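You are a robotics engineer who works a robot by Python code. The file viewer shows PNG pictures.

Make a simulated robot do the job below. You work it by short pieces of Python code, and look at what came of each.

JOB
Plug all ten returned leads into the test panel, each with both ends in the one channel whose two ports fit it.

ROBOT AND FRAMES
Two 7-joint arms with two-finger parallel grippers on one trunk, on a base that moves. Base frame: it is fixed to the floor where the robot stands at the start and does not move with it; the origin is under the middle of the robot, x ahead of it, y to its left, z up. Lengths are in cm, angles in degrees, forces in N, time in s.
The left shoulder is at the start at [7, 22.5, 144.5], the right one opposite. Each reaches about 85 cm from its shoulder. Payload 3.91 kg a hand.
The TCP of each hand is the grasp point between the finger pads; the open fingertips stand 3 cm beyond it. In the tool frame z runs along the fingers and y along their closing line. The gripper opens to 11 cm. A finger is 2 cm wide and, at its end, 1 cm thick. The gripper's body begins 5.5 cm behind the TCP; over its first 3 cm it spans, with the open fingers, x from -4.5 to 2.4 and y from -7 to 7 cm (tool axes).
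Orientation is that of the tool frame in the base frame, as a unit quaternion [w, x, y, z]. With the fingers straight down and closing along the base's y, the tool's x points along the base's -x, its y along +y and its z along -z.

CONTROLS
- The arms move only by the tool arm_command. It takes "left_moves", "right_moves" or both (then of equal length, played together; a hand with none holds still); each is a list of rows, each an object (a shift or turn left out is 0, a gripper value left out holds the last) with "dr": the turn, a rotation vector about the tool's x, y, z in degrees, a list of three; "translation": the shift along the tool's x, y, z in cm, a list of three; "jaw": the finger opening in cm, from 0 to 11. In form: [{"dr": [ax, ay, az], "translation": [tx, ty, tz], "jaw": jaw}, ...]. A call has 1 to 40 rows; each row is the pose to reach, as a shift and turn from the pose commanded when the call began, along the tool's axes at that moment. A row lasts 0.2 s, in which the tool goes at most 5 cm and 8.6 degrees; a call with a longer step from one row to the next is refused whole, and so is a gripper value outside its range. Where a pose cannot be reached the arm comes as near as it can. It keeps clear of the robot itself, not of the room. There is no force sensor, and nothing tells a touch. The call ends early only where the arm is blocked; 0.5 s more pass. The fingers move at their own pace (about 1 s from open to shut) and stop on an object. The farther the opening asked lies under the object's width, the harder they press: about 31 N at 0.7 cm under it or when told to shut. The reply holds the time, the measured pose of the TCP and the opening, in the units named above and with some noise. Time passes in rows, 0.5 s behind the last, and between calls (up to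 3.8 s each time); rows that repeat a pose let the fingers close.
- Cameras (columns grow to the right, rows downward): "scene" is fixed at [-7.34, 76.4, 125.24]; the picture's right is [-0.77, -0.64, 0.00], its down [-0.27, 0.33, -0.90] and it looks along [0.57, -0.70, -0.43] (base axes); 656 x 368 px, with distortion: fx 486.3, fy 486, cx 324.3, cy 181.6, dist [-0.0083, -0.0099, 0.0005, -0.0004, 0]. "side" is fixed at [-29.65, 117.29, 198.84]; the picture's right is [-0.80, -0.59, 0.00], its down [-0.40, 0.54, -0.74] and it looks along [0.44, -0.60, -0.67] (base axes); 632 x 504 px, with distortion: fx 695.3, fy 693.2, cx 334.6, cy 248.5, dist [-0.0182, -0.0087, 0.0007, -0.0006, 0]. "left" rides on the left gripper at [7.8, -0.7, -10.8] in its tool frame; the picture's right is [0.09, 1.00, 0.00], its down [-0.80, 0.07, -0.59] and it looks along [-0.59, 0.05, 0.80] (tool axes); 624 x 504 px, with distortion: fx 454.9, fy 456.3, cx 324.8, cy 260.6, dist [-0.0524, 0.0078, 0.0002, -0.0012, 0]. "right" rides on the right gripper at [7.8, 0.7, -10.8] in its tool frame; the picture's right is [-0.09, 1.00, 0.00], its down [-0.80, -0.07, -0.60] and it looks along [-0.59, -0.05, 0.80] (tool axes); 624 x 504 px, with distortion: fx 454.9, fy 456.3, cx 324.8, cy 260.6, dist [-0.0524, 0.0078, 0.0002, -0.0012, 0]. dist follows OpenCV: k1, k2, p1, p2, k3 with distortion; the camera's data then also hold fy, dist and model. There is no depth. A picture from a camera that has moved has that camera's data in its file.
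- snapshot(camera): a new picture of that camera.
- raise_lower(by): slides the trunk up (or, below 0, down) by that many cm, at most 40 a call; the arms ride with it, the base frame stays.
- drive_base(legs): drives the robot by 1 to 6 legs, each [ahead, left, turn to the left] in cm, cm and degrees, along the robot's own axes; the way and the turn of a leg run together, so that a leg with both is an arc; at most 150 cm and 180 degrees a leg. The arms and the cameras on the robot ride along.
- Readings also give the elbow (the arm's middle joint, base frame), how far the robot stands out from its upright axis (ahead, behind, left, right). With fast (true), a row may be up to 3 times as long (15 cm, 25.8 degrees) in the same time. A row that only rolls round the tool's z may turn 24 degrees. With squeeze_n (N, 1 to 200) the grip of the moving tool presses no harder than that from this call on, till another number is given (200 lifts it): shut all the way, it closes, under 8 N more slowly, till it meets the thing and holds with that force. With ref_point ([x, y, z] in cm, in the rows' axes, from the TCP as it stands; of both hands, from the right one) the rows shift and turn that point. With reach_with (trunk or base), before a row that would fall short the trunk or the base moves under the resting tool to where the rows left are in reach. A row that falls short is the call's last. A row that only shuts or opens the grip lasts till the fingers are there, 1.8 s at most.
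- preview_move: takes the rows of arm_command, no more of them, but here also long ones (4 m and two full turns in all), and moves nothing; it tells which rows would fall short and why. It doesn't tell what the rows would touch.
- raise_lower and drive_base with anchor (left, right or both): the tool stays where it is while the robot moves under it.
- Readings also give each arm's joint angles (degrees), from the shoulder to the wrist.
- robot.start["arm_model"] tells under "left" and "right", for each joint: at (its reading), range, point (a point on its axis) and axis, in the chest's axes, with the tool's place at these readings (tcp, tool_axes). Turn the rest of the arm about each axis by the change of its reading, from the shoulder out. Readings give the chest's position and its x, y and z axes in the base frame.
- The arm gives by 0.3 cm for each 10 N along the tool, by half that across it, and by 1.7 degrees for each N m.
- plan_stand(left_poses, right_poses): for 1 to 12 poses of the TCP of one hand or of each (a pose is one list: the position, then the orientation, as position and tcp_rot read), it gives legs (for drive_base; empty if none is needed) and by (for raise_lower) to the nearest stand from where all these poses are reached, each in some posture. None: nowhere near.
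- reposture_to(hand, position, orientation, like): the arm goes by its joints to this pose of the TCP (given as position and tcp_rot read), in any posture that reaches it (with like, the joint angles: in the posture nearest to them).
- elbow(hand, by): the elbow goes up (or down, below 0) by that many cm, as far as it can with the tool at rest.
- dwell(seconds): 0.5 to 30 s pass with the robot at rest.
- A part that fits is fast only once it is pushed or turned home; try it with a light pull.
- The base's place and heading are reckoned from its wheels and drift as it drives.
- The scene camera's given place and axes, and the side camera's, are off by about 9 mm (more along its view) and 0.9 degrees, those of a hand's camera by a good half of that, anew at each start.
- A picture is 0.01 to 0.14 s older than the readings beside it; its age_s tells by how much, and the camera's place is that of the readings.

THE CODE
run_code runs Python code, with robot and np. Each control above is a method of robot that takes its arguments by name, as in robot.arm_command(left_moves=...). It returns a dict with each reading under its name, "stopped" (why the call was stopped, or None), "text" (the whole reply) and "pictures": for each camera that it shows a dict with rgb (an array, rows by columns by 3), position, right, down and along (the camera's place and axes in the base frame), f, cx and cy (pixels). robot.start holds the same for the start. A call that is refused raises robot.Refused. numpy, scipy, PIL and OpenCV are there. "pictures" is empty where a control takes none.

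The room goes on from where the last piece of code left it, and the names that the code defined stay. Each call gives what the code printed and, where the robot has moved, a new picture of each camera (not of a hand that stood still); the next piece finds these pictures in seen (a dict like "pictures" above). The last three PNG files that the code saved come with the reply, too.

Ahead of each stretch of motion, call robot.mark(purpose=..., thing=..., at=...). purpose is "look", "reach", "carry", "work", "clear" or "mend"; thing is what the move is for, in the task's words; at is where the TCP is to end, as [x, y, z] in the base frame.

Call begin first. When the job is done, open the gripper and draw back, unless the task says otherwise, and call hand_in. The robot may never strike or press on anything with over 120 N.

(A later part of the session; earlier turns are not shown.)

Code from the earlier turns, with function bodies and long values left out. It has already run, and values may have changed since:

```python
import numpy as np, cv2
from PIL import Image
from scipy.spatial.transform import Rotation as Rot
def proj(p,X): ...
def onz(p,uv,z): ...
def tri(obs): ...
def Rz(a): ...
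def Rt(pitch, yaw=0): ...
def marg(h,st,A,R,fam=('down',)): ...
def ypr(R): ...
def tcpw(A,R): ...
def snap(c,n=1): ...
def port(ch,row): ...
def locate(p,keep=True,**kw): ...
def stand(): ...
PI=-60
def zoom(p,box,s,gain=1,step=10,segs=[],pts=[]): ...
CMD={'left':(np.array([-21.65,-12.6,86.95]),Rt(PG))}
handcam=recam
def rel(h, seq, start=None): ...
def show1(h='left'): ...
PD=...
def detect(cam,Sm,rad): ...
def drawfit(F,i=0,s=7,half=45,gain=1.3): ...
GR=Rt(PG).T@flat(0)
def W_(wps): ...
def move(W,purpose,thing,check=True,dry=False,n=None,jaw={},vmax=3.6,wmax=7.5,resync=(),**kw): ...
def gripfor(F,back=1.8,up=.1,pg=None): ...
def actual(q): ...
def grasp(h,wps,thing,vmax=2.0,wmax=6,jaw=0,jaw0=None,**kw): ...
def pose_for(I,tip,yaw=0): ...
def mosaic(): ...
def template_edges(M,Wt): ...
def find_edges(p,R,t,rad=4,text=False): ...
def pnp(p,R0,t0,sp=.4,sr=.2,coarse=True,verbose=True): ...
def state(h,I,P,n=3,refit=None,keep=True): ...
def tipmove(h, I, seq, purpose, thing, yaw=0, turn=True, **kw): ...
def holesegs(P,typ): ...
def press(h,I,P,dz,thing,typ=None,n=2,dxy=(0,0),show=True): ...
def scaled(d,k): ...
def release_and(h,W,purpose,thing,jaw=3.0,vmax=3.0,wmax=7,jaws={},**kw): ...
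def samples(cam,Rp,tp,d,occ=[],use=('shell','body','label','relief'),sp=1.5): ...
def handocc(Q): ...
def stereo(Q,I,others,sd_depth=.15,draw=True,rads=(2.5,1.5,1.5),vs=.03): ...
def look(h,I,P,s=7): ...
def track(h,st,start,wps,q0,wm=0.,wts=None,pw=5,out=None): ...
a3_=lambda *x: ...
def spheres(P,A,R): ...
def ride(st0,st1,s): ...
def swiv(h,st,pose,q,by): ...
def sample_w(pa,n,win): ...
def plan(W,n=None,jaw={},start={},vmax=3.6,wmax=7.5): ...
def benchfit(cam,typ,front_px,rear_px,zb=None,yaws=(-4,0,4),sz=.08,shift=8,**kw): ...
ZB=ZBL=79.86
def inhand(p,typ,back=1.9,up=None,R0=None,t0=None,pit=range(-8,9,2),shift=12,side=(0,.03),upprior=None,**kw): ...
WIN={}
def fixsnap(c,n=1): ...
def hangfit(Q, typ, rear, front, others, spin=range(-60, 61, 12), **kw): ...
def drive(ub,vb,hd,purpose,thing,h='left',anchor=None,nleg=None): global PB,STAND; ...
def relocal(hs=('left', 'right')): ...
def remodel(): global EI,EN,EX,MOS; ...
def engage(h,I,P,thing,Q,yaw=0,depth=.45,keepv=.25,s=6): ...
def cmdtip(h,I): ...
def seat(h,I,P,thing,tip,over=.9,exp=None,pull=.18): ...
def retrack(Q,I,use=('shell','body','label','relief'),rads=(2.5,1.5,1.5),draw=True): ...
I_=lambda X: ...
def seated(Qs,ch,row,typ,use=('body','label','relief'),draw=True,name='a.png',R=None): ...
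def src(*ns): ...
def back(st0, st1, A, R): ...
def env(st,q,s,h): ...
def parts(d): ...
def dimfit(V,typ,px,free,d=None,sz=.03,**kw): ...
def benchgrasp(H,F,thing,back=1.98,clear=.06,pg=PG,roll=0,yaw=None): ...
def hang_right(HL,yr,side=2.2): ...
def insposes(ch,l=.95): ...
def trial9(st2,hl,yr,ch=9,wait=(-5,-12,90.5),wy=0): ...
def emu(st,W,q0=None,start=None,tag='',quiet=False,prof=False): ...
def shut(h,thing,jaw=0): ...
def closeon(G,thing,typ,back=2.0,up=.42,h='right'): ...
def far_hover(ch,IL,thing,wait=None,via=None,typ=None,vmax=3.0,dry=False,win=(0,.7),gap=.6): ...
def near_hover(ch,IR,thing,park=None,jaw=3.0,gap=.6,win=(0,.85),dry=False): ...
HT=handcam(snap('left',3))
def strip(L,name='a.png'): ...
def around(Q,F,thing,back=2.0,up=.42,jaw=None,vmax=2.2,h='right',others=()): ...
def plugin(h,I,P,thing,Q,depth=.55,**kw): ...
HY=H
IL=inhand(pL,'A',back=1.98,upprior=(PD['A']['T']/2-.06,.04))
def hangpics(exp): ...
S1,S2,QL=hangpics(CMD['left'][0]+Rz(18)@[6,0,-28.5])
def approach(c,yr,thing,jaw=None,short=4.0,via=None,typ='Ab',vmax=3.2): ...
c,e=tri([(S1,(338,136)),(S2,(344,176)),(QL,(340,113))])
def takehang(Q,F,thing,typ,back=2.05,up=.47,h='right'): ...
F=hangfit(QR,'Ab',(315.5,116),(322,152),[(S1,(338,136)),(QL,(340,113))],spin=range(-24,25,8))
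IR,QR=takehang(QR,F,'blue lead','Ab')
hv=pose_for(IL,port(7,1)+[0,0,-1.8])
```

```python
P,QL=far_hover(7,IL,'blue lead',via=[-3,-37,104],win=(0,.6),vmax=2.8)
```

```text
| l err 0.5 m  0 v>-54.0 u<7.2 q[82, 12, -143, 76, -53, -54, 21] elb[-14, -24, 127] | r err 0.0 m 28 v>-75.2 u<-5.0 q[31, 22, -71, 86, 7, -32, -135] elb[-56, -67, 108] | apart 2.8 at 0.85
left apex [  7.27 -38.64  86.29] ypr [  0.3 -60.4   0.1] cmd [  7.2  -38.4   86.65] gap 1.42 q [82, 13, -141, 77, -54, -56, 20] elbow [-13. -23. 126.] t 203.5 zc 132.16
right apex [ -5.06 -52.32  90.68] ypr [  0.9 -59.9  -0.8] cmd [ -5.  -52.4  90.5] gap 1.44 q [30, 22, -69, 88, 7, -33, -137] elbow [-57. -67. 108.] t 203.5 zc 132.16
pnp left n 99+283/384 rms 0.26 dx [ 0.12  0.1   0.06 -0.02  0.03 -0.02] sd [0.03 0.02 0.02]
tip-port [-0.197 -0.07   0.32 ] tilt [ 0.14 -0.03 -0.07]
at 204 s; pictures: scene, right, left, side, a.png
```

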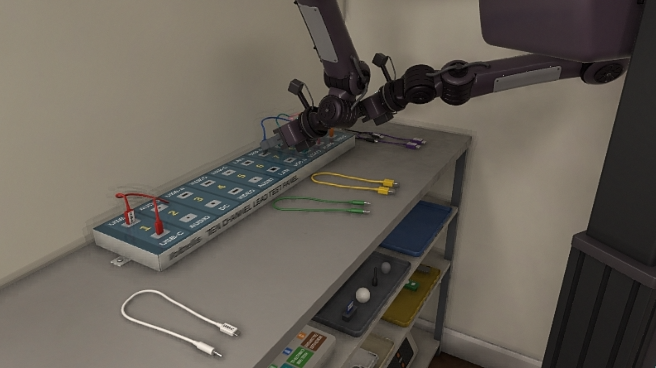

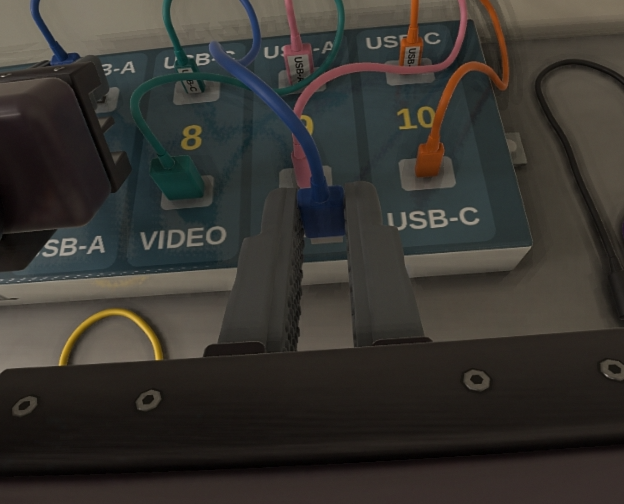

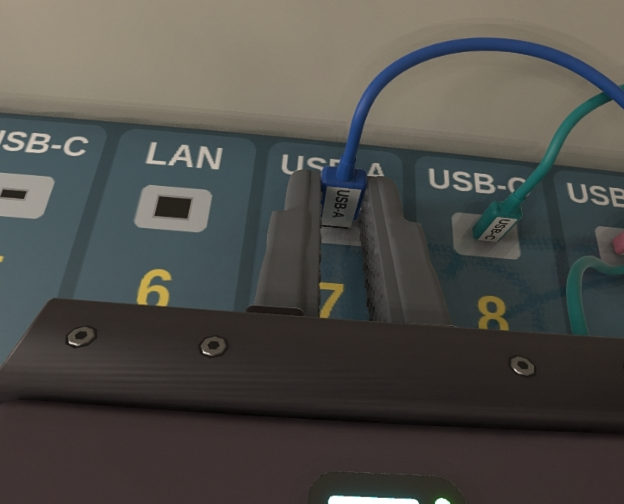

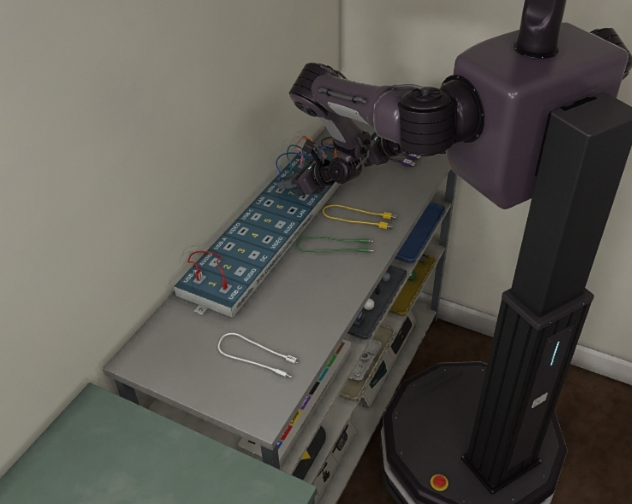

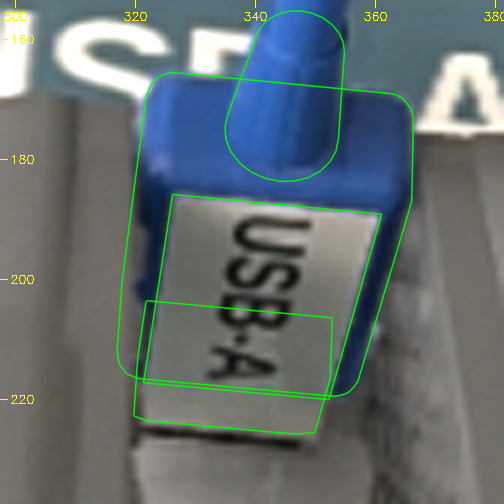

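```python
QL,tip=state('left',IL,P,keep=False)
QL,tip,ok=plugin('left',IL,P,'blue lead',QL,depth=.55)
```

```text
pnp left n 99+284/384 rms 0.26 dx [ 0.12  0.1   0.06 -0.02  0.03 -0.02] sd [0.03 0.02 0.02]
tip-port [-0.197 -0.07   0.32 ] tilt [ 0.14 -0.03 -0.07]
pnp left n 93+267/363 rms 0.26 dx [ 0.05  0.11  0.03 -0.03  0.08 -0.01] sd [0.02 0.02 0.02]
tip-port [-0.02  -0.018 -0.209] tilt [ 0.   -0.68  0.  ]
commanded tip [ 0.   -0.01 -0.55] short by [-0.02 -0.01  0.34] gap 1.42 t 204.8
pnp left n 87+267/358 rms 0.27 dx [ 0.02  0.06 -0.03 -0.02  0.02  0.06] sd [0.02 0.02 0.02]
tip-port [-0.006 -0.005 -0.857] tilt [ 0.12 -1.49  0.13]
commanded tip [ 0.   -0.01 -1.75] short by [-0.01  0.    0.89] gap 1.42 t 206.0
pnp left n 87+260/352 rms 0.27 dx [-0.04  0.02 -0.01  0.02 -0.01 -0.02] sd [0.02 0.02 0.02]
tip-port [-0.02  -0.004 -0.854] tilt [ 0.15  0.01 -0.02]
commanded tip [-0.   -0.01 -0.68] short by [-0.02  0.   -0.18] gap 1.42 t 206.7
HOLDS body front above panel 0.10
at 207 s; pictures: scene, left, side, b.png, a.png
```

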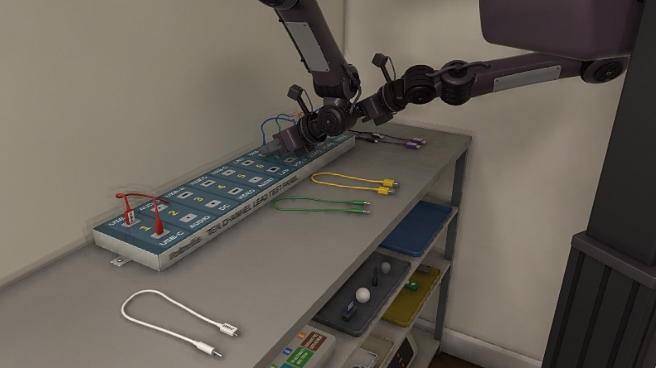

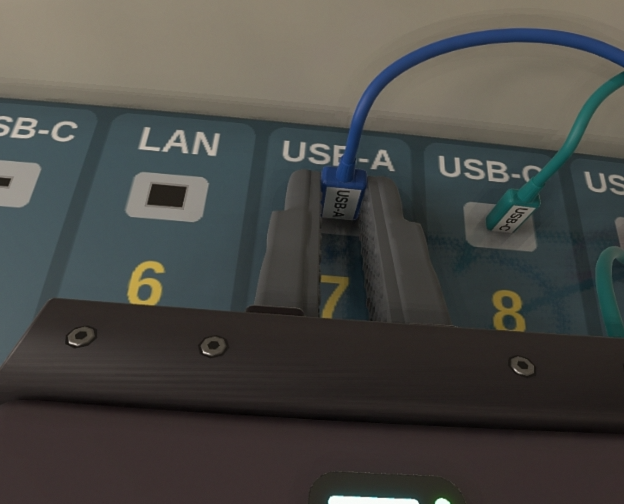

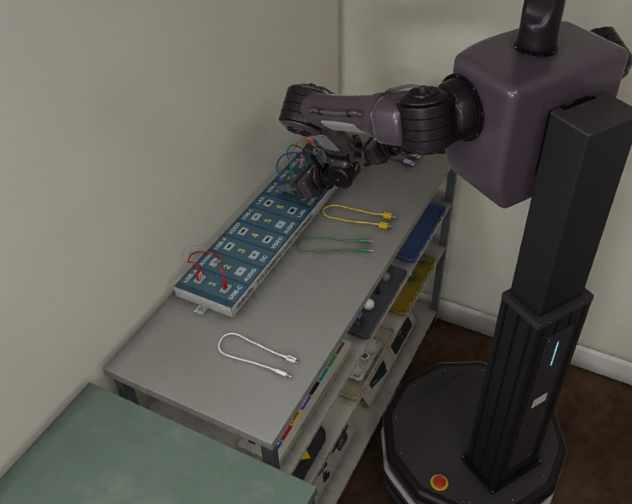

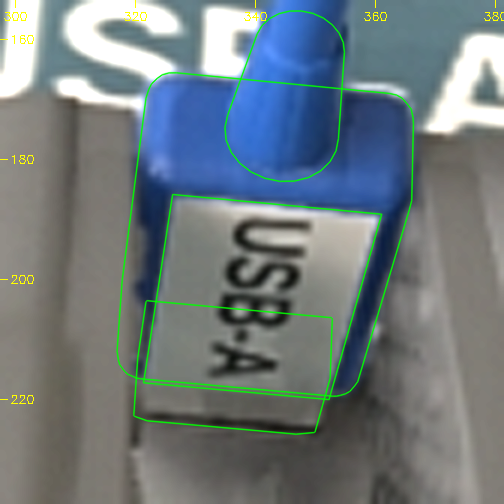

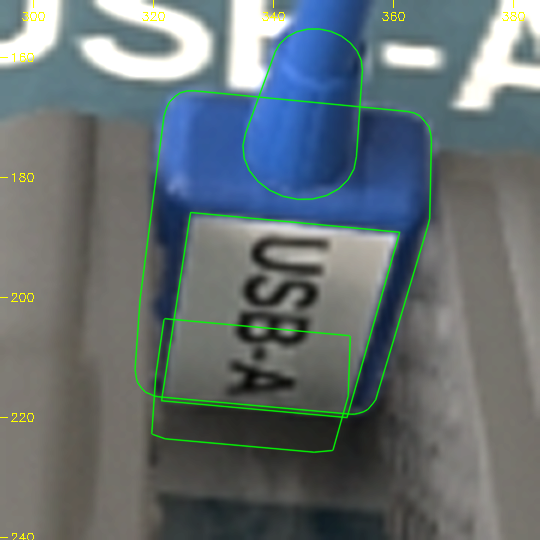

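```python
v=-38.4; pk=[([-2,v+9,91.5],Rt(-48,-8)),([-9,v+15,95],Rt(-15,-3))]
near_hover(7,IR,'blue lead',park=pk,win=(0,.8),dry=True)
P,QR=near_hover(7,IR,'blue lead',park=pk,win=(0,.8),gap=.7)
```

```text
| r err 0.0 m 19 v>-73.5 u<0.3 q[32, -4, -79, 61, 18, -31, -138] elb[-49, -56, 107] | l err 0.0 m  4 v>-44.1 u<7.0 q[105, 67, -127, 127, -66, -24, -6] elb[-16, 3, 135] | apart 2.7 at 0.00
 | r err 0.0 m 19 v>-73.5 u<0.3 q[32, -4, -79, 61, 18, -31, -138] elb[-49, -56, 107] | l err 0.0 m  4 v>-44.1 u<7.0 q[105, 67, -127, 127, -66, -24, -6] elb[-16, 3, 135] | apart 2.6 at 0.00
right apex [  0.13 -38.44  86.92] ypr [  0.1 -59.6  -0.2] cmd [  0.27 -38.4   86.88] gap 1.44 q [32, -3, -79, 62, 19, -32, -140] elbow [-49. -56. 107.] t 210.8 zc 132.39
left apex [ -9.23 -23.36  95.11] ypr [ -2.8 -15.   -0.1] cmd [ -9.  -23.4  95. ] gap 3.03 q [98, 69, -119, 128, -69, -26, -5] elbow [-16.   4. 133.] t 210.8 zc 132.39
pnp right n 238+645/902 rms 0.24 dx [ 0.02  0.09 -0.03  0.06  0.01  0.14] sd [0.01 0.01 0.01]
tip-port [-0.488  0.07   0.722] tilt [-0.08 -0.21 -0.09]
at 211 s; pictures: scene, right, left, side, a.png
```

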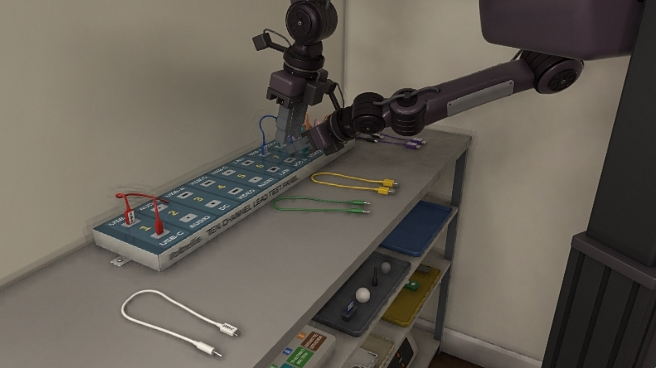

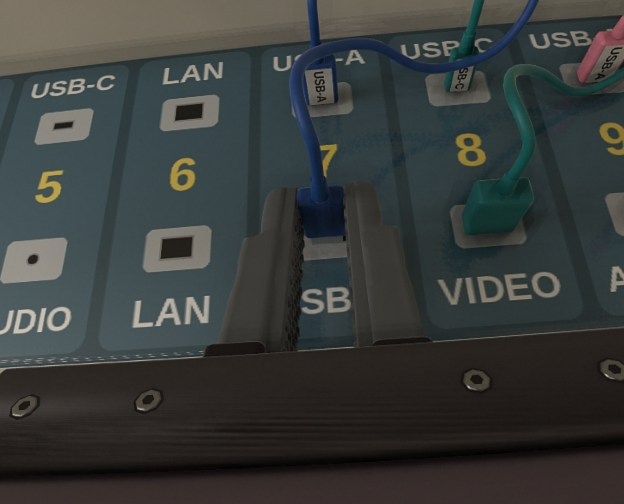

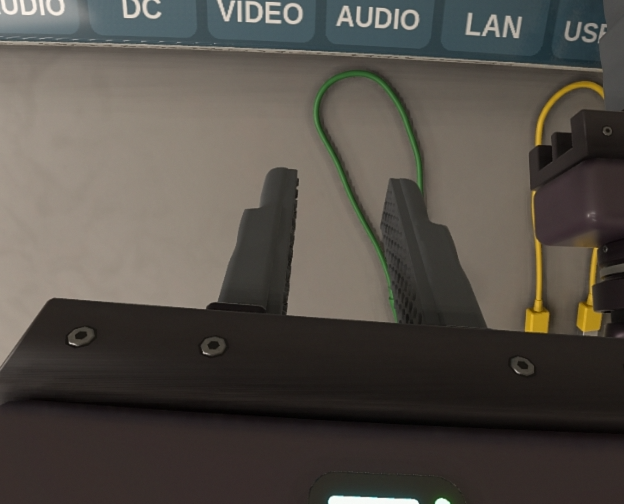

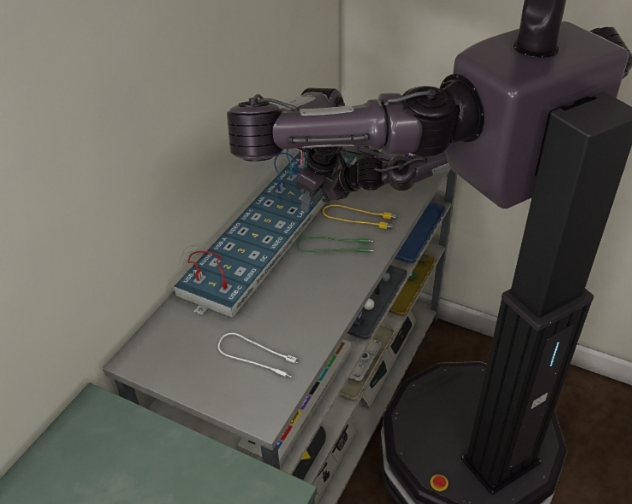

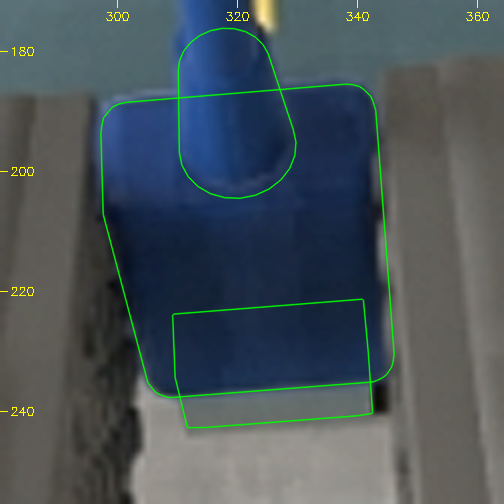

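```python
QR,tip,ok=plugin('right',IR,P,'blue lead',QR,depth=.55)
```

```text
pnp right n 211+593/813 rms 0.26 dx [ 0.09  0.15  0.04  0.07 -0.02  0.13] sd [0.01 0.01 0.01]
tip-port [ 0.073  0.05  -0.296] tilt [-0.3  -0.02  0.02]
commanded tip [ 0.    0.01 -0.55] short by [0.07 0.04 0.25] gap 1.43 t 212.9
pnp right n 201+587/802 rms 0.27 dx [0.03 0.1  0.09 0.07 0.01 0.03] sd [0.01 0.01 0.01]
tip-port [ 0.079  0.03  -0.951] tilt [-0.17 -0.83 -0.19]
commanded tip [ 0.   -0.02 -1.75] short by [0.08 0.05 0.8 ] gap 1.44 t 213.9
pnp right n 207+592/816 rms 0.27 dx [ 0.04  0.04  0.03  0.02 -0.01  0.05] sd [0.01 0.01 0.01]
tip-port [ 0.064  0.028 -0.95 ] tilt [-0.31  0.39 -0.  ]
commanded tip [ 0.06  0.01 -0.77] short by [ 0.01  0.01 -0.18] gap 1.43 t 214.8
HOLDS body front above panel 0.00
at 215 s; pictures: scene, right, side, b.png, a.png
```

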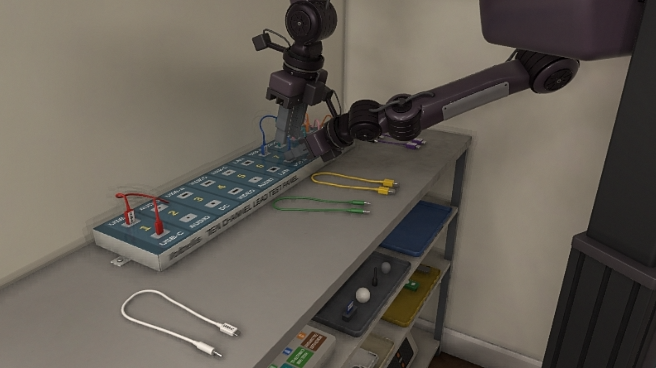

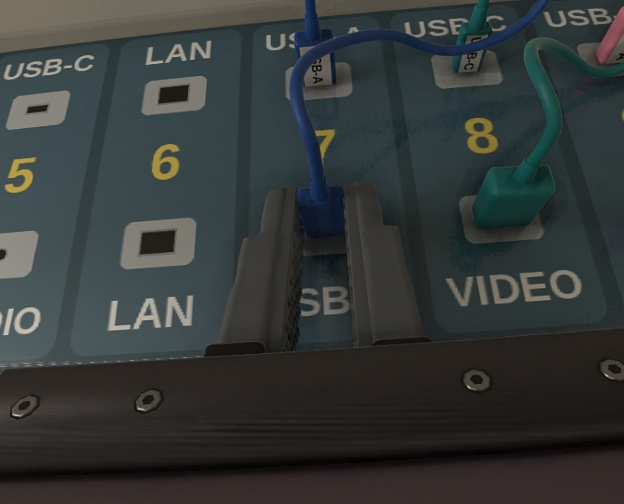

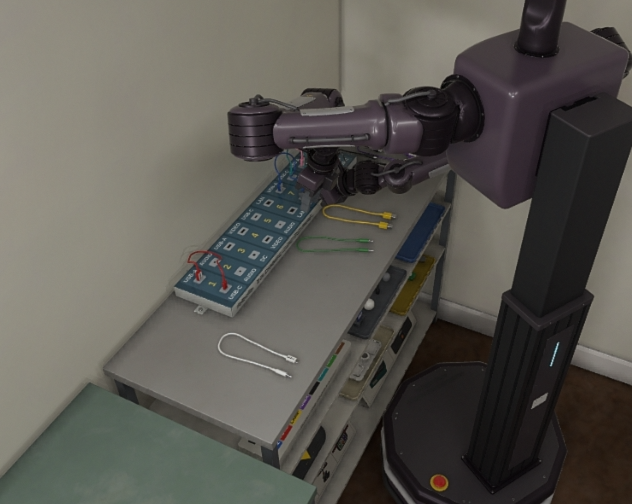

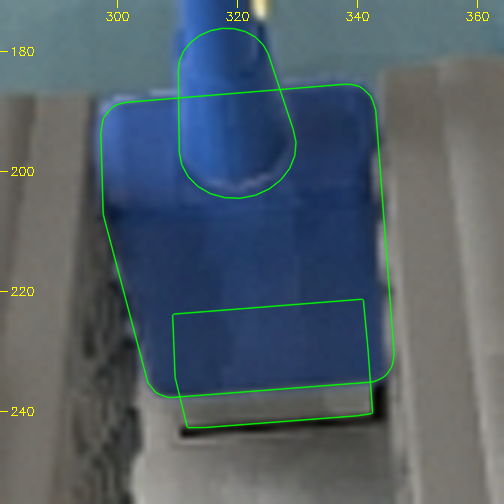

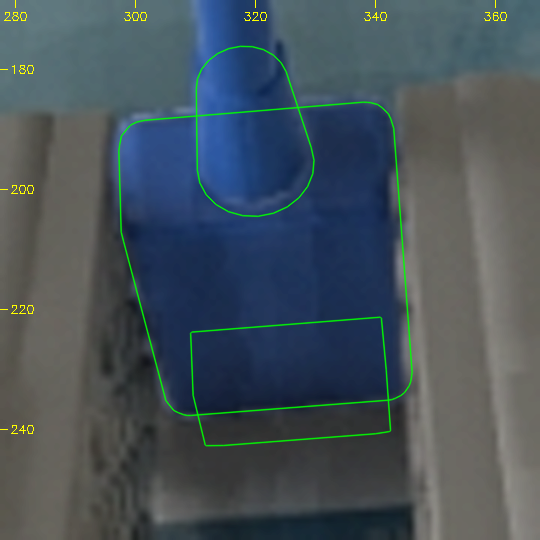

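```python
PD['L']=dict(L=2.3,W=1.55,T=1.4,r=.16,wl=0,e=0,ll=0,w=1.17,t=.8,l=1.3,lt=.22,tp=.1,rs=.01,r0=.317,r1=.24,lr=.79)
a,b=onz(HT,[(581,283),(581,254)],ZBL+1.4); print(a,b)
FL1=benchfit(HT,'L',(581,284),(581,254),sz=.04); FL2=benchfit(HY,'L',(90,130),(62,92),sz=.04,yaws=(-8,-4,0,4,8))
strip([drawfit(FL1,0,7,40,1.3),drawfit(FL2,0,6,55,1.3)])
```

```text
[-23.482 -39.605  81.26 ] [-21.371 -39.255  81.26 ]
fit n 87 chi 1.14 dx [ 0.02  0.03 -0.01  0.4   0.82  0.7 ] sd [0.03 0.03 0.04 0.96 0.83 0.62] {}
plug front [-23.6  -39.95  80.55] bench 79.85 ypr [10.1 -0.8 -0.4]
fit n 145 chi 0.92 dx [-0.   -0.02 -0.01  0.42 -2.16  0.48] sd [0.05 0.03 0.04 0.8  0.48 0.4 ] {}
plug front [-23.   -44.59  80.55] bench 79.85 ypr [ 8.4  2.2 -0.4]
at 215 s; pictures: a.png
```

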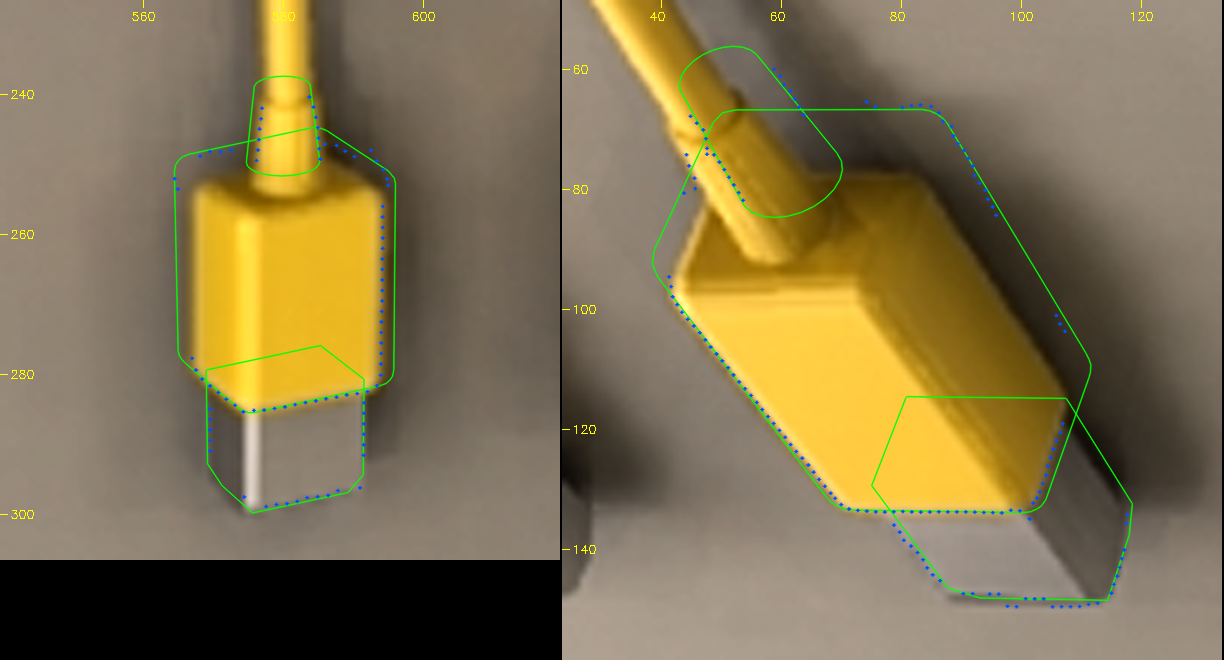

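```python
if '_detect0' not in globals(): _detect0=detect
def detect(cam,Sm,rad):
    E,n,w=_detect0(cam,Sm,rad)
    if cam.get('chroma'):
        if '_c' not in cam:
            im=cam['rgb'].astype(float); cam['_c']={'rgb':cam['rgb'],'_f':(im-im.mean(2,keepdims=True))/(im.mean(2,keepdims=True)*.5+45)*170}
        E2,n2,w2=_detect0(cam['_c'],Sm,rad); m=np.array([s[0] in('body','relief') for s in Sm]); E[m]=E2[m]; w[m]=w2[m]
    return E,n,w
HT['chroma']=HY['chroma']=True
PD['L'].update(L=2.1,W=1.37,T=1.1,r=.1,l=1.25,w=1.15,t=.78,tp=.06)
FL1=dimfit([HT],'L',((581,284),(581,256)),('L','W','T','l','w','t')); FL2=dimfit([HY],'L',((90,130),(62,92)),('L','W','T','l','w','t','r'))
strip([drawfit(FL1,0,7,40,1.3),drawfit(FL2,0,6,55,1.3)]); print(FL1['t'],FL2['t'])
```

```text
fit n 102 chi 0.73 dx [-0.02 -0.01  0.01 -0.46  0.8   0.51] sd [0.03 0.03 0.05 0.95 0.87 0.62] {}
plug front [-23.72 -40.07  80.42] bench 79.87 ypr [ 9.9 -0.8  0.5]
fit n 100 chi 0.39 dx [ 0.06  0.02 -0.04  0.05 -0.07 -0.12] sd [0.04 0.03 0.05 0.96 1.64 0.97] {'L': np.float64(2.124), 'W': np.float64(1.458), 'T': np.float64(1.069), 'l': np.float64(1.145), 'w': np.float64(1.135), 't': np.float64(0.824)}
fit n 102 chi 0.40 dx [ 0.02  0.01 -0.01  0.13 -0.12 -0.12] sd [0.04 0.03 0.05 0.95 1.62 0.96] {'L': np.float64(2.136), 'W': np.float64(1.474), 'T': np.float64(1.042), 'l': np.float64(1.134), 'w': np.float64(1.133), 't': np.float64(0.833)}
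fit n 184 chi 0.54 dx [-0.01  0.01  0.03  0.24 -0.56 -1.27] sd [0.04 0.03 0.03 0.69 0.34 0.36] {}
plug front [-23.3  -44.41  80.44] bench 79.89 ypr [10.7  0.6 -0.2]
fit n 182 chi 0.50 dx [ 0.02 -0.01 -0.    0.06  0.09 -0.36] sd [0.04 0.04 0.04 0.74 1.02 0.96] {'L': np.float64(2.131), 'W': np.float64(1.438), 'T': np.float64(1.139), 'l': np.float64(1.252), 'w': np.float64(1.177), 't': np.float64(0.754), 'r': np.float64(0.175)}
fit n 180 chi 0.49 dx [ 0.    0.01  0.01 -0.11  0.37 -0.34] sd [0.04 0.04 0.04 0.75 1.04 0.98] {'L': np.float64(2.169), 'W': np.float64(1.469), 'T': np.float64(1.171), 'l': np.float64(1.245), 'w': np.float64(1.174), 't': np.float64(0.753), 'r': np.float64(0.23)}
[-23.783 -40.106  80.37 ] [-23.329 -44.413  80.45 ]
at 215 s; pictures: a.png
```

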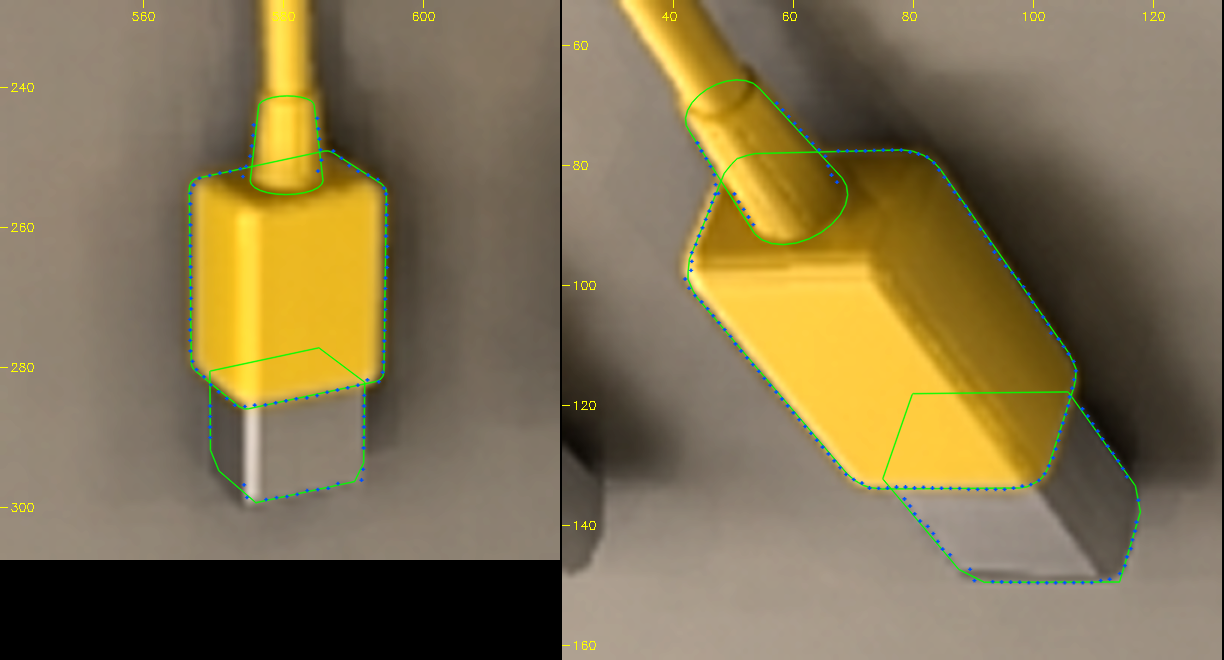

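```python
PD['L'].update(L=2.13,W=1.45,T=1.1,r=.15,l=1.2,w=1.16,t=.79,tp=.09)
st=stand(); b0=CMD['right'][0]; g=np.r_[(FL1['t']-FL1['R'][:,0]*1.95)[:2],79.92]; print(g)
WIN.clear(); WIN.update(right=(0,.8),left=(.2,1))
WB={'left':[([-15,-32,91],Rt(10,4)),(g+[.6,0,3.5],Rt(30,10))],'right':[(b0+[-3,0,1.2],Rt(PI)),([-9,-46,90.5],Rt(PI,-3)),([-17,-56,92],Rt(PI,-8))]}
q1,s1=emu(st,WB,tag='hover'); WIN.clear(); q1,s1=emu(st,{'left':[(g,Rt(30,10))]},q1,s1,tag='  grasp')
HL=(np.array([-14,-39,116.5]),Rt(-25,22)); hv,G=hang_right(HL,8,side=0)
q2,s2=emu(st,{'left':[(g+[0,0,5],Rt(28,10)),([-20,-40,100],Rt(12,14)),([-17.5,-39.5,110.5],Rt(-8,18)),HL]},q1,s1,tag='  lift'); q2,s2=emu(st,{'right':[hv,G]},q2,s2,tag='  take')
def insert_emu(st2,ch,q,s,pk=None):
    far,near=insposes(ch); v=far[0][1]; wt=([-5,v-14,90.5],Rt(PI)); WIN.clear(); WIN.update(right=(0,.6)); a0=s['left'][0]
    q,s=emu(st2,{'left':[([-3,v+max(1,(a0[1]-v)*.55),104],Rt(-54,ypr(s['left'][1])[0]*.35)),(np.array(far[0])+[-1.5,0,5],far[1]),far],'right':[((s['right'][0]+wt[0])/2+[-2,-2,1.5],Rt(PI,ypr(s['right'][1])[0]/2)),wt]},q,s,'  far %d'%ch)
    WIN.clear(); WIN.update(left=(0,.8),right=(.35,1)); q,s=emu(st2,{'left':pk or [([-2,v+9,91.5],Rt(-48,-8)),([-9,v+15,95],Rt(-15,-3))],'right':[near]},q,s,'  near'); WIN.clear(); return q,s
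for SB in ((-59,-14,-15,132.4),(-59,-16,-20,132.4),(-59,-12,-20,132.4),(-59,-18,-8,132.4)):
    print(SB); s3=ride(st,SB,s2); print('  hands',s3['left'][0].round(),s3['right'][0].round(),ypr(s3['right'][1]).round()); q3,s3=insert_emu(SB,6,q2,s3)
    gw=np.array([-21.5,9.2,79.9]); q4,s4=emu(SB,{'left':[(gw+[0,0,3.3],Rt(30,0)),(gw,Rt(30,0))],'right':[([-14,-22,92],Rt(PI,20))]},q3,s3,'  white')
    HL=(np.array([-12,SB[1]+2,116.5]),Rt(-32,-15)); q4,s4=emu(SB,{'left':[(gw+[0,0,5],Rt(28,0)),([-17,4,100],Rt(18,-5)),([-14,-4,110.5],Rt(-5,-10)),HL]},q4,s4,'  lift')
    hv,G=hang_right(HL,15); q4,s4=emu(SB,{'right':[hv,G]},q4,s4,'  take'); insert_emu(SB,5,q4,s4)
```

```text
[-21.861 -39.778  79.92 ]
hover | l err 0.0 m 14 v>-45.1 u<-2.7 q[75, 33, -111, 85, -58, 19, 4] elb[-12, -13, 125] | r err 0.0 m 18 v>-78.8 u<0.1 q[25, 41, -79, 109, 26, -39, -137] elb[-65, -72, 111] | apart 6.2 at 0.05
  grasp | l err 0.0 m 27 v>-45.1 u<-4.5 q[71, 30, -112, 81, -55, 19, 2] elb[-13, -14, 123] | apart 7.5 at 0.00
  lift | l err 0.0 m  0 v>-48.0 u<-4.0 q[137, 16, -118, 117, -82, 21, 52] elb[-20, -18, 153] | apart 5.1 at 0.25
  take | r err 0.0 m 26 v>-78.7 u<-9.7 q[30, 16, -87, 90, 21, -36, -140] elb[-55, -64, 107] | apart 10.8 at 1.00
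(-59, -14, -15, 132.4)
  hands [-13. -12. 117.] [-10.  -9.  89.] [ 25. -60.  -0.]
  far 6 | l err 0.0 m  4 v>-38.2 u<7.6 q[66, -19, -138, 30, -38, -40, -11] elb[-26, -11, 120] | r err 0.0 m 32 v>-68.8 u<-5.0 q[32, 51, -73, 96, 12, -28, -117] elb[-53, -62, 116] | apart 3.3 at 1.00
  near | l err 0.0 m  6 v>-37.3 u<7.2 q[95, 26, -114, 103, -67, -15, -2] elb[-17, 10, 134] | r err 0.0 m 47 v>-68.6 u<0.4 q[34, 24, -79, 76, 21, -33, -124] elb[-45, -52, 109] | apart 3.5 at 0.00
  white | l err 0.0 m 12 v>-21.8 u<-3.2 q[78, 51, -126, 85, -64, 18, -42] elb[-22, 23, 127] | r err 0.0 m 34 v>-64.7 u<0.1 q[31, 39, -89, 110, 24, -37, -136] elb[-51, -58, 112] | apart 7.4 at 0.00
  lift | l err 0.0 m  1 v>-16.7 u<-2.7 q[134, 42, -114, 136, -73, -5, 1] elb[-25, 20, 148] | apart 13.5 at 1.00
  take | r err 0.0 m 27 v>-64.1 u<-6.7 q[32, 11, -90, 84, 29, -42, -138] elb[-44, -45, 107] | apart 10.0 at 0.90
  far 5 | l err 0.0 m  8 v>-31.6 u<7.6 q[74, -7, -138, 52, -38, -48, -5] elb[-21, -6, 123] | r err 0.0 m 35 v>-66.8 u<-5.0 q[34, 44, -78, 97, 18, -35, -120] elb[-51, -60, 114] | apart 3.3 at 1.00
  near | l err 0.0 m  9 v>-30.9 u<7.2 q[100, 37, -121, 111, -62, -16, -6] elb[-19, 15, 136] | r err 0.0 m 39 v>-66.5 u<0.4 q[35, 16, -84, 72, 25, -38, -125] elb[-43, -48, 109] | apart 3.5 at 0.00
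(-59, -16, -20, 132.4)
  hands [-13. -18. 117.] [-10. -15.  89.] [ 20. -60.   0.]
  far 6 | l err 0.0 m  3 v>-39.1 u<7.6 q[73, -10, -141, 46, -44, -43, 2] elb[-22, -13, 122] | r err 0.0 m 32 v>-68.8 u<-5.0 q[34, 43, -73, 93, 10, -29, -121] elb[-54, -62, 113] | apart 3.3 at 1.00
  near | l err 0.0 m  7 v>-37.3 u<7.2 q[100, 35, -120, 111, -64, -16, 0] elb[-16, 9, 136] | r err 0.0 m 38 v>-68.6 u<0.4 q[35, 15, -80, 70, 20, -32, -127] elb[-46, -51, 109] | apart 3.5 at 0.00
  white | l err 0.0 m 13 v>-21.8 u<-3.2 q[78, 61, -128, 89, -62, 17, -44] elb[-22, 21, 128] | r err 0.0 m 35 v>-64.5 u<0.1 q[33, 32, -90, 106, 21, -37, -137] elb[-52, -58, 110] | apart 7.4 at 0.00
  lift | l err 0.9 m  0 v>-18.7 u<-2.7 q[141, 47, -120, 141, -73, -4, 4] elb[-25, 18, 149] | apart 12.5 at 1.00
  take | r err 0.0 m 29 v>-64.0 u<-6.7 q[33, 7, -91, 81, 26, -40, -137] elb[-46, -46, 107] | apart 10.1 at 0.90
  far 5 | l err 0.0 m  3 v>-32.2 u<7.6 q[77, 2, -139, 62, -40, -52, 1] elb[-18, -7, 124] | r err 0.0 m 30 v>-66.8 u<-5.0 q[36, 36, -79, 94, 16, -36, -123] elb[-52, -60, 112] | apart 3.3 at 1.00
  near | l err 0.0 m  6 v>-30.9 u<7.2 q[103, 48, -125, 117, -62, -18, -7] elb[-18, 15, 136] | r err 0.0 m 30 v>-66.4 u<0.4 q[36, 7, -86, 66, 24, -36, -126] elb[-44, -47, 108] | apart 3.5 at 0.00
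(-59, -12, -20, 132.4)
  hands [-13. -14. 117.] [-10. -11.  89.] [ 20. -60.   0.]
  far 6 | l err 0.0 m  4 v>-38.5 u<7.6 q[67, -17, -139, 31, -42, -40, -6] elb[-25, -11, 120] | r err 0.0 m 32 v>-66.0 u<-5.0 q[35, 46, -72, 91, 7, -25, -118] elb[-55, -59, 115] | apart 3.3 at 1.00
  near | l err 0.0 m  8 v>-37.3 u<7.2 q[96, 29, -115, 105, -68, -15, 2] elb[-15, 10, 135] | r err 0.0 m 43 v>-65.8 u<0.4 q[36, 20, -79, 72, 16, -30, -125] elb[-47, -49, 109] | apart 3.5 at 0.00
  white | l err 0.0 m 13 v>-21.8 u<-3.2 q[77, 56, -126, 90, -62, 17, -39] elb[-21, 24, 127] | r err 0.0 m 35 v>-62.9 u<0.1 q[33, 38, -87, 109, 17, -34, -135] elb[-54, -56, 112] | apart 7.4 at 0.00
  lift | l err 0.1 m  0 v>-14.7 u<-2.7 q[138, 48, -117, 141, -75, -4, 3] elb[-24, 22, 148] | apart 14.7 at 1.00
  take | r err 0.0 m 28 v>-62.4 u<-6.7 q[33, 6, -91, 81, 26, -40, -137] elb[-46, -42, 107] | apart 10.0 at 0.90
  far 5 | l err 0.0 m  4 v>-32.0 u<7.6 q[74, -5, -138, 53, -42, -48, 0] elb[-20, -6, 123] | r err 0.0 m 30 v>-64.3 u<-5.0 q[36, 41, -77, 94, 12, -32, -120] elb[-53, -57, 113] | apart 3.3 at 1.00
  near | l err 0.0 m  9 v>-30.9 u<7.2 q[100, 40, -121, 113, -64, -17, -2] elb[-17, 16, 136] | r err 0.0 m 36 v>-64.1 u<0.4 q[36, 13, -84, 69, 21, -34, -125] elb[-45, -46, 109] | apart 3.5 at 0.00
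(-59, -18, -8, 132.4)
  hands [-14. -10. 117.] [-11.  -7.  89.] [ 32. -60.   0.]
  far 6 | l err 0.0 m  3 v>-37.9 u<7.6 q[66, -20, -139, 33, -34, -41, -16] elb[-26, -12, 120] | r err 0.0 m 32 v>-73.0 u<-5.0 q[29, 56, -75, 102, 21, -34, -117] elb[-50, -66, 116] | apart 3.3 at 1.00
  near | l err 0.0 m  5 v>-37.3 u<7.2 q[96, 24, -115, 102, -65, -14, -8] elb[-20, 10, 135] | r err 0.0 m 43 v>-72.7 u<0.4 q[32, 27, -80, 80, 28, -38, -124] elb[-42, -55, 109] | apart 3.5 at 0.00
  white | l err 0.0 m 11 v>-21.8 u<-3.2 q[79, 44, -127, 78, -66, 21, -49] elb[-25, 20, 127] | r err 0.0 m 32 v>-66.8 u<0.1 q[31, 38, -92, 111, 36, -41, -140] elb[-46, -60, 111] | apart 7.4 at 0.00
  lift | l err 0.0 m  2 v>-20.7 u<-2.7 q[131, 34, -111, 130, -69, -5, -2] elb[-27, 16, 149] | apart 11.7 at 1.00
  take | r err 0.0 m 26 v>-66.1 u<-6.7 q[32, 17, -90, 89, 35, -44, -137] elb[-41, -50, 108] | apart 10.1 at 0.85
  far 5 | l err 0.0 m  8 v>-31.3 u<7.6 q[74, -9, -139, 53, -32, -48, -12] elb[-23, -6, 123] | r err 0.0 m 35 v>-70.5 u<-5.0 q[32, 48, -81, 102, 27, -41, -122] elb[-47, -63, 114] | apart 3.3 at 1.00
  near | l err 0.0 m  8 v>-30.9 u<7.2 q[101, 34, -122, 109, -60, -14, -12] elb[-22, 15, 136] | r err 0.0 m 41 v>-70.1 u<0.4 q[35, 18, -85, 75, 32, -43, -125] elb[-40, -51, 109] | apart 3.5 at 0.00
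at 215 s; pictures: none, as the robot has not moved
```

```python
WIN.clear(); WIN.update(right=(0,.8),left=(.2,1)); release_and('right',WB,'reach','yellow lead',jaw=3.2,vmax=3.2); WIN.clear()
def benchlook(typ,F0,h='left',chroma=True,white=False,shift=10,**kw):
    H=handcam(snap(h,3)); H['chroma']=chroma; H['whiteplug']=white; d=PD[typ]; up=np.array([0,0,.3*d.get('T',d['W'])]); u=proj(H,[F0['t']+up,F0['t']-F0['R'][:,0]*d['L']+up])
    F=benchfit(H,typ,u[0],u[1],sz=.06,shift=shift,**kw); Image.fromarray(drawfit(F,0,6,55,1.4)).save('a.png'); return H,F
H,F=benchlook('L',FL1)
```

```text
left apex [-21.49 -40.15  83.51] ypr [10.1 30.1 -0. ] cmd [-21.26 -39.78  83.42] gap 3.03 q [74, 34, -110, 87, -58, 18, 4] elbow [-12. -13. 125.] t 218.6 zc 132.69
right apex [-16.99 -56.18  92.24] ypr [ -7.4 -59.7  -0.5] cmd [-17. -56.  92.] gap 3.2 q [22, 40, -75, 110, 26, -39, -140] elbow [-66. -71. 111.] t 218.6 zc 132.69
fit n 146 chi 0.49 dx [ 0.06 -0.03 -0.04  0.56  0.04 -0.09] sd [0.06 0.01 0.04 0.59 0.61 0.24] {}
plug front [-23.91 -40.35  80.37] bench 79.82 ypr [ 9.6 -0.  -0.6]
at 219 s; pictures: scene, right, left, side, a.png
```

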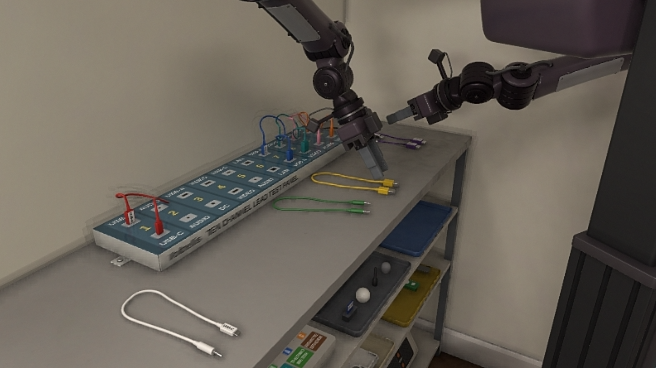

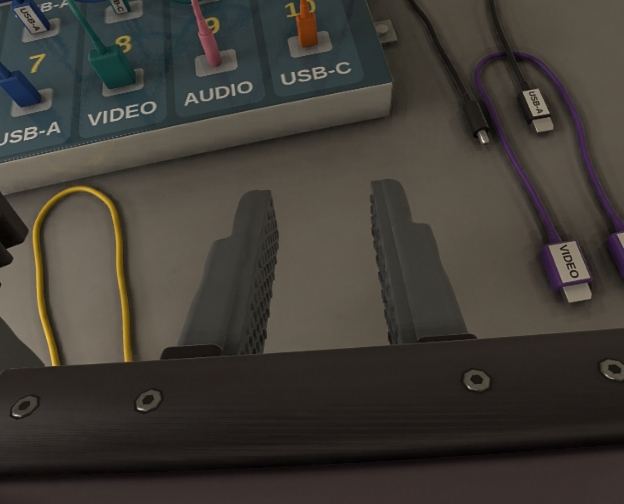

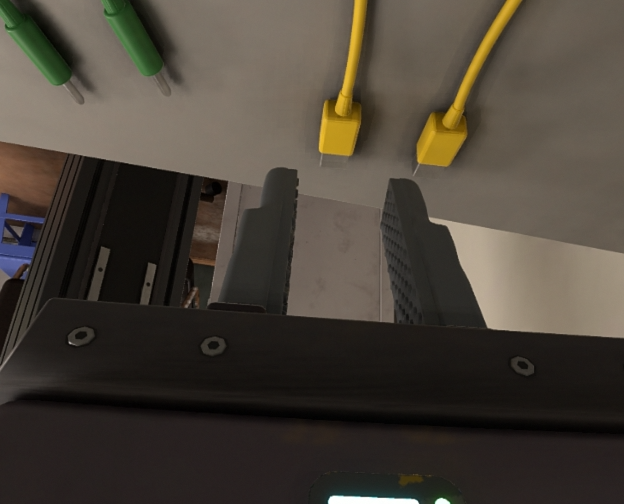

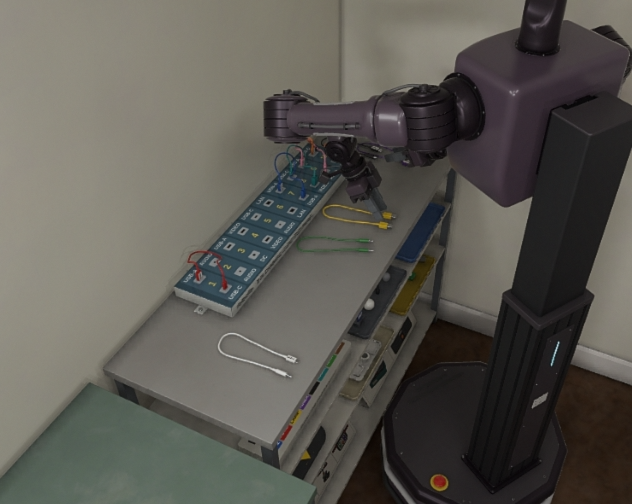

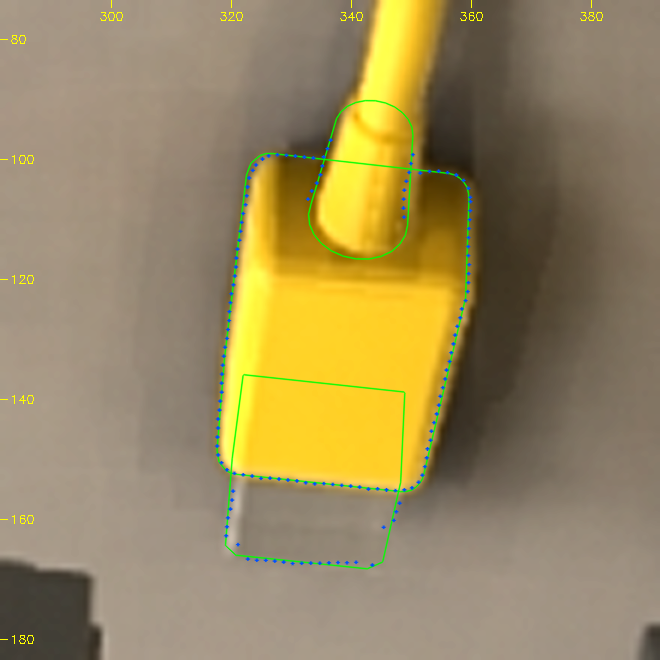

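```python
HG=H
benchgrasp(H,F,'yellow lead',back=1.95,clear=.1)
pL=snap('left',3); IL=inhand(pL,'L',back=1.95,upprior=(PD['L']['T']/2-.08,.05),pit=(-2,0,2),shift=7,sr=(1,1,1)); Image.fromarray(drawfit(IL,0,6,45,1.3)).save('a.png')
```

```text
left apex [-22.18 -39.98  80.  ] ypr [ 9.5 30.2  0.2] cmd [-21.99 -40.03  79.92] gap 1.37 q [70, 31, -112, 82, -55, 18, 2] elbow [-12. -14. 123.] t 220.8 zc 132.69
fit n 74 chi 0.43 dx [-0.11 -0.02  0.09 -0.73  0.88 -0.03] sd [0.06 0.03 0.04 0.74 0.51 0.67] {}
in hand: front/side/up [1.76  0.006 0.491] rot [-0.73 -1.12 -0.04] tip [2.96  0.005 0.514] coarse 0.103 (0, -2, 0)
at 221 s; pictures: scene, left, side, a.png
```

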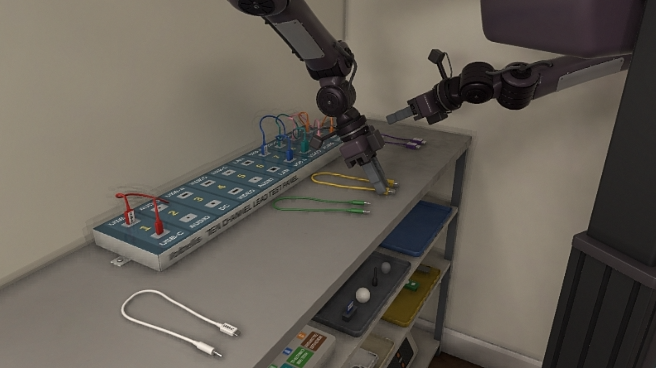

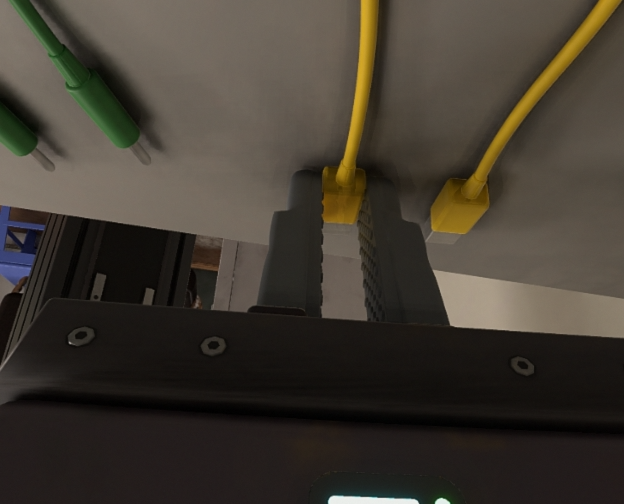

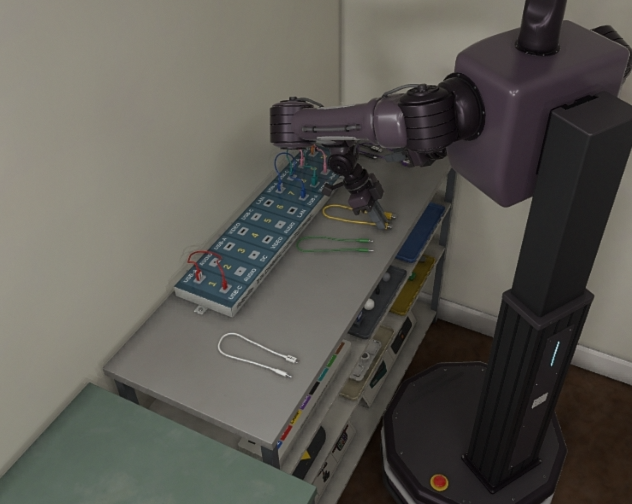

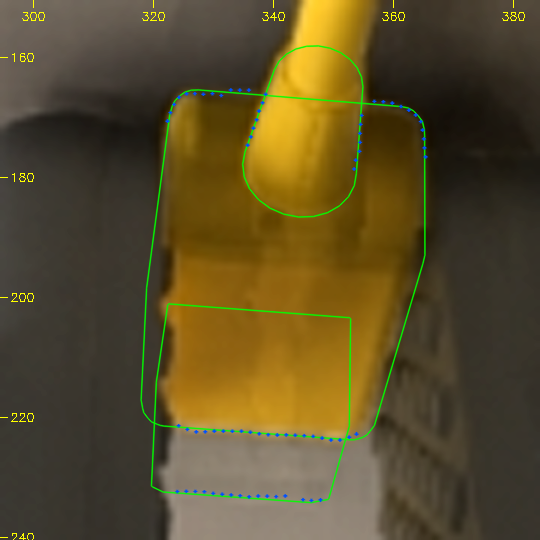

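```python
CMD['left']=actual(handcam(snap('left'))); print(CMD['left'][0]); d=Rz(9.5)@[.28,0,-.03]
robot.mark(purpose='mend',thing='yellow lead',at=tcpw(CMD['left'][0]+d,CMD['left'][1]))
rel('left',[((0,0,0),2.0),(d,None),(d,None),(d,0)]); show1('left')
pL=snap('left',3); IL=inhand(pL,'L',back=2.0,upprior=(PD['L']['T']/2-.08,.05),pit=(0,),shift=7,sr=(1,.5,1)); Image.fromarray(drawfit(IL,0,6,45,1.3)).save('a.png')
```

```text
[-22.109 -39.936  79.971]
left apex [-21.99 -39.85  79.91] ypr [ 9.6 30.2  0.1] cmd [-21.83 -39.89  79.94] gap 1.37 q [70, 31, -112, 81, -56, 18, 1] elbow [-12. -14. 123.] t 222.7 zc 132.69
fit n 62 chi 0.38 dx [ 0.04 -0.01 -0.   -0.1  -0.12 -0.21] sd [0.06 0.03 0.04 0.76 0.37 0.69] {}
in hand: front/side/up [ 2.037 -0.013  0.486] rot [-0.1  -0.12 -0.21] tip [ 3.237 -0.018  0.488] coarse 0.110 (0, 0, 0)
at 223 s; pictures: scene, left, side, a.png
```

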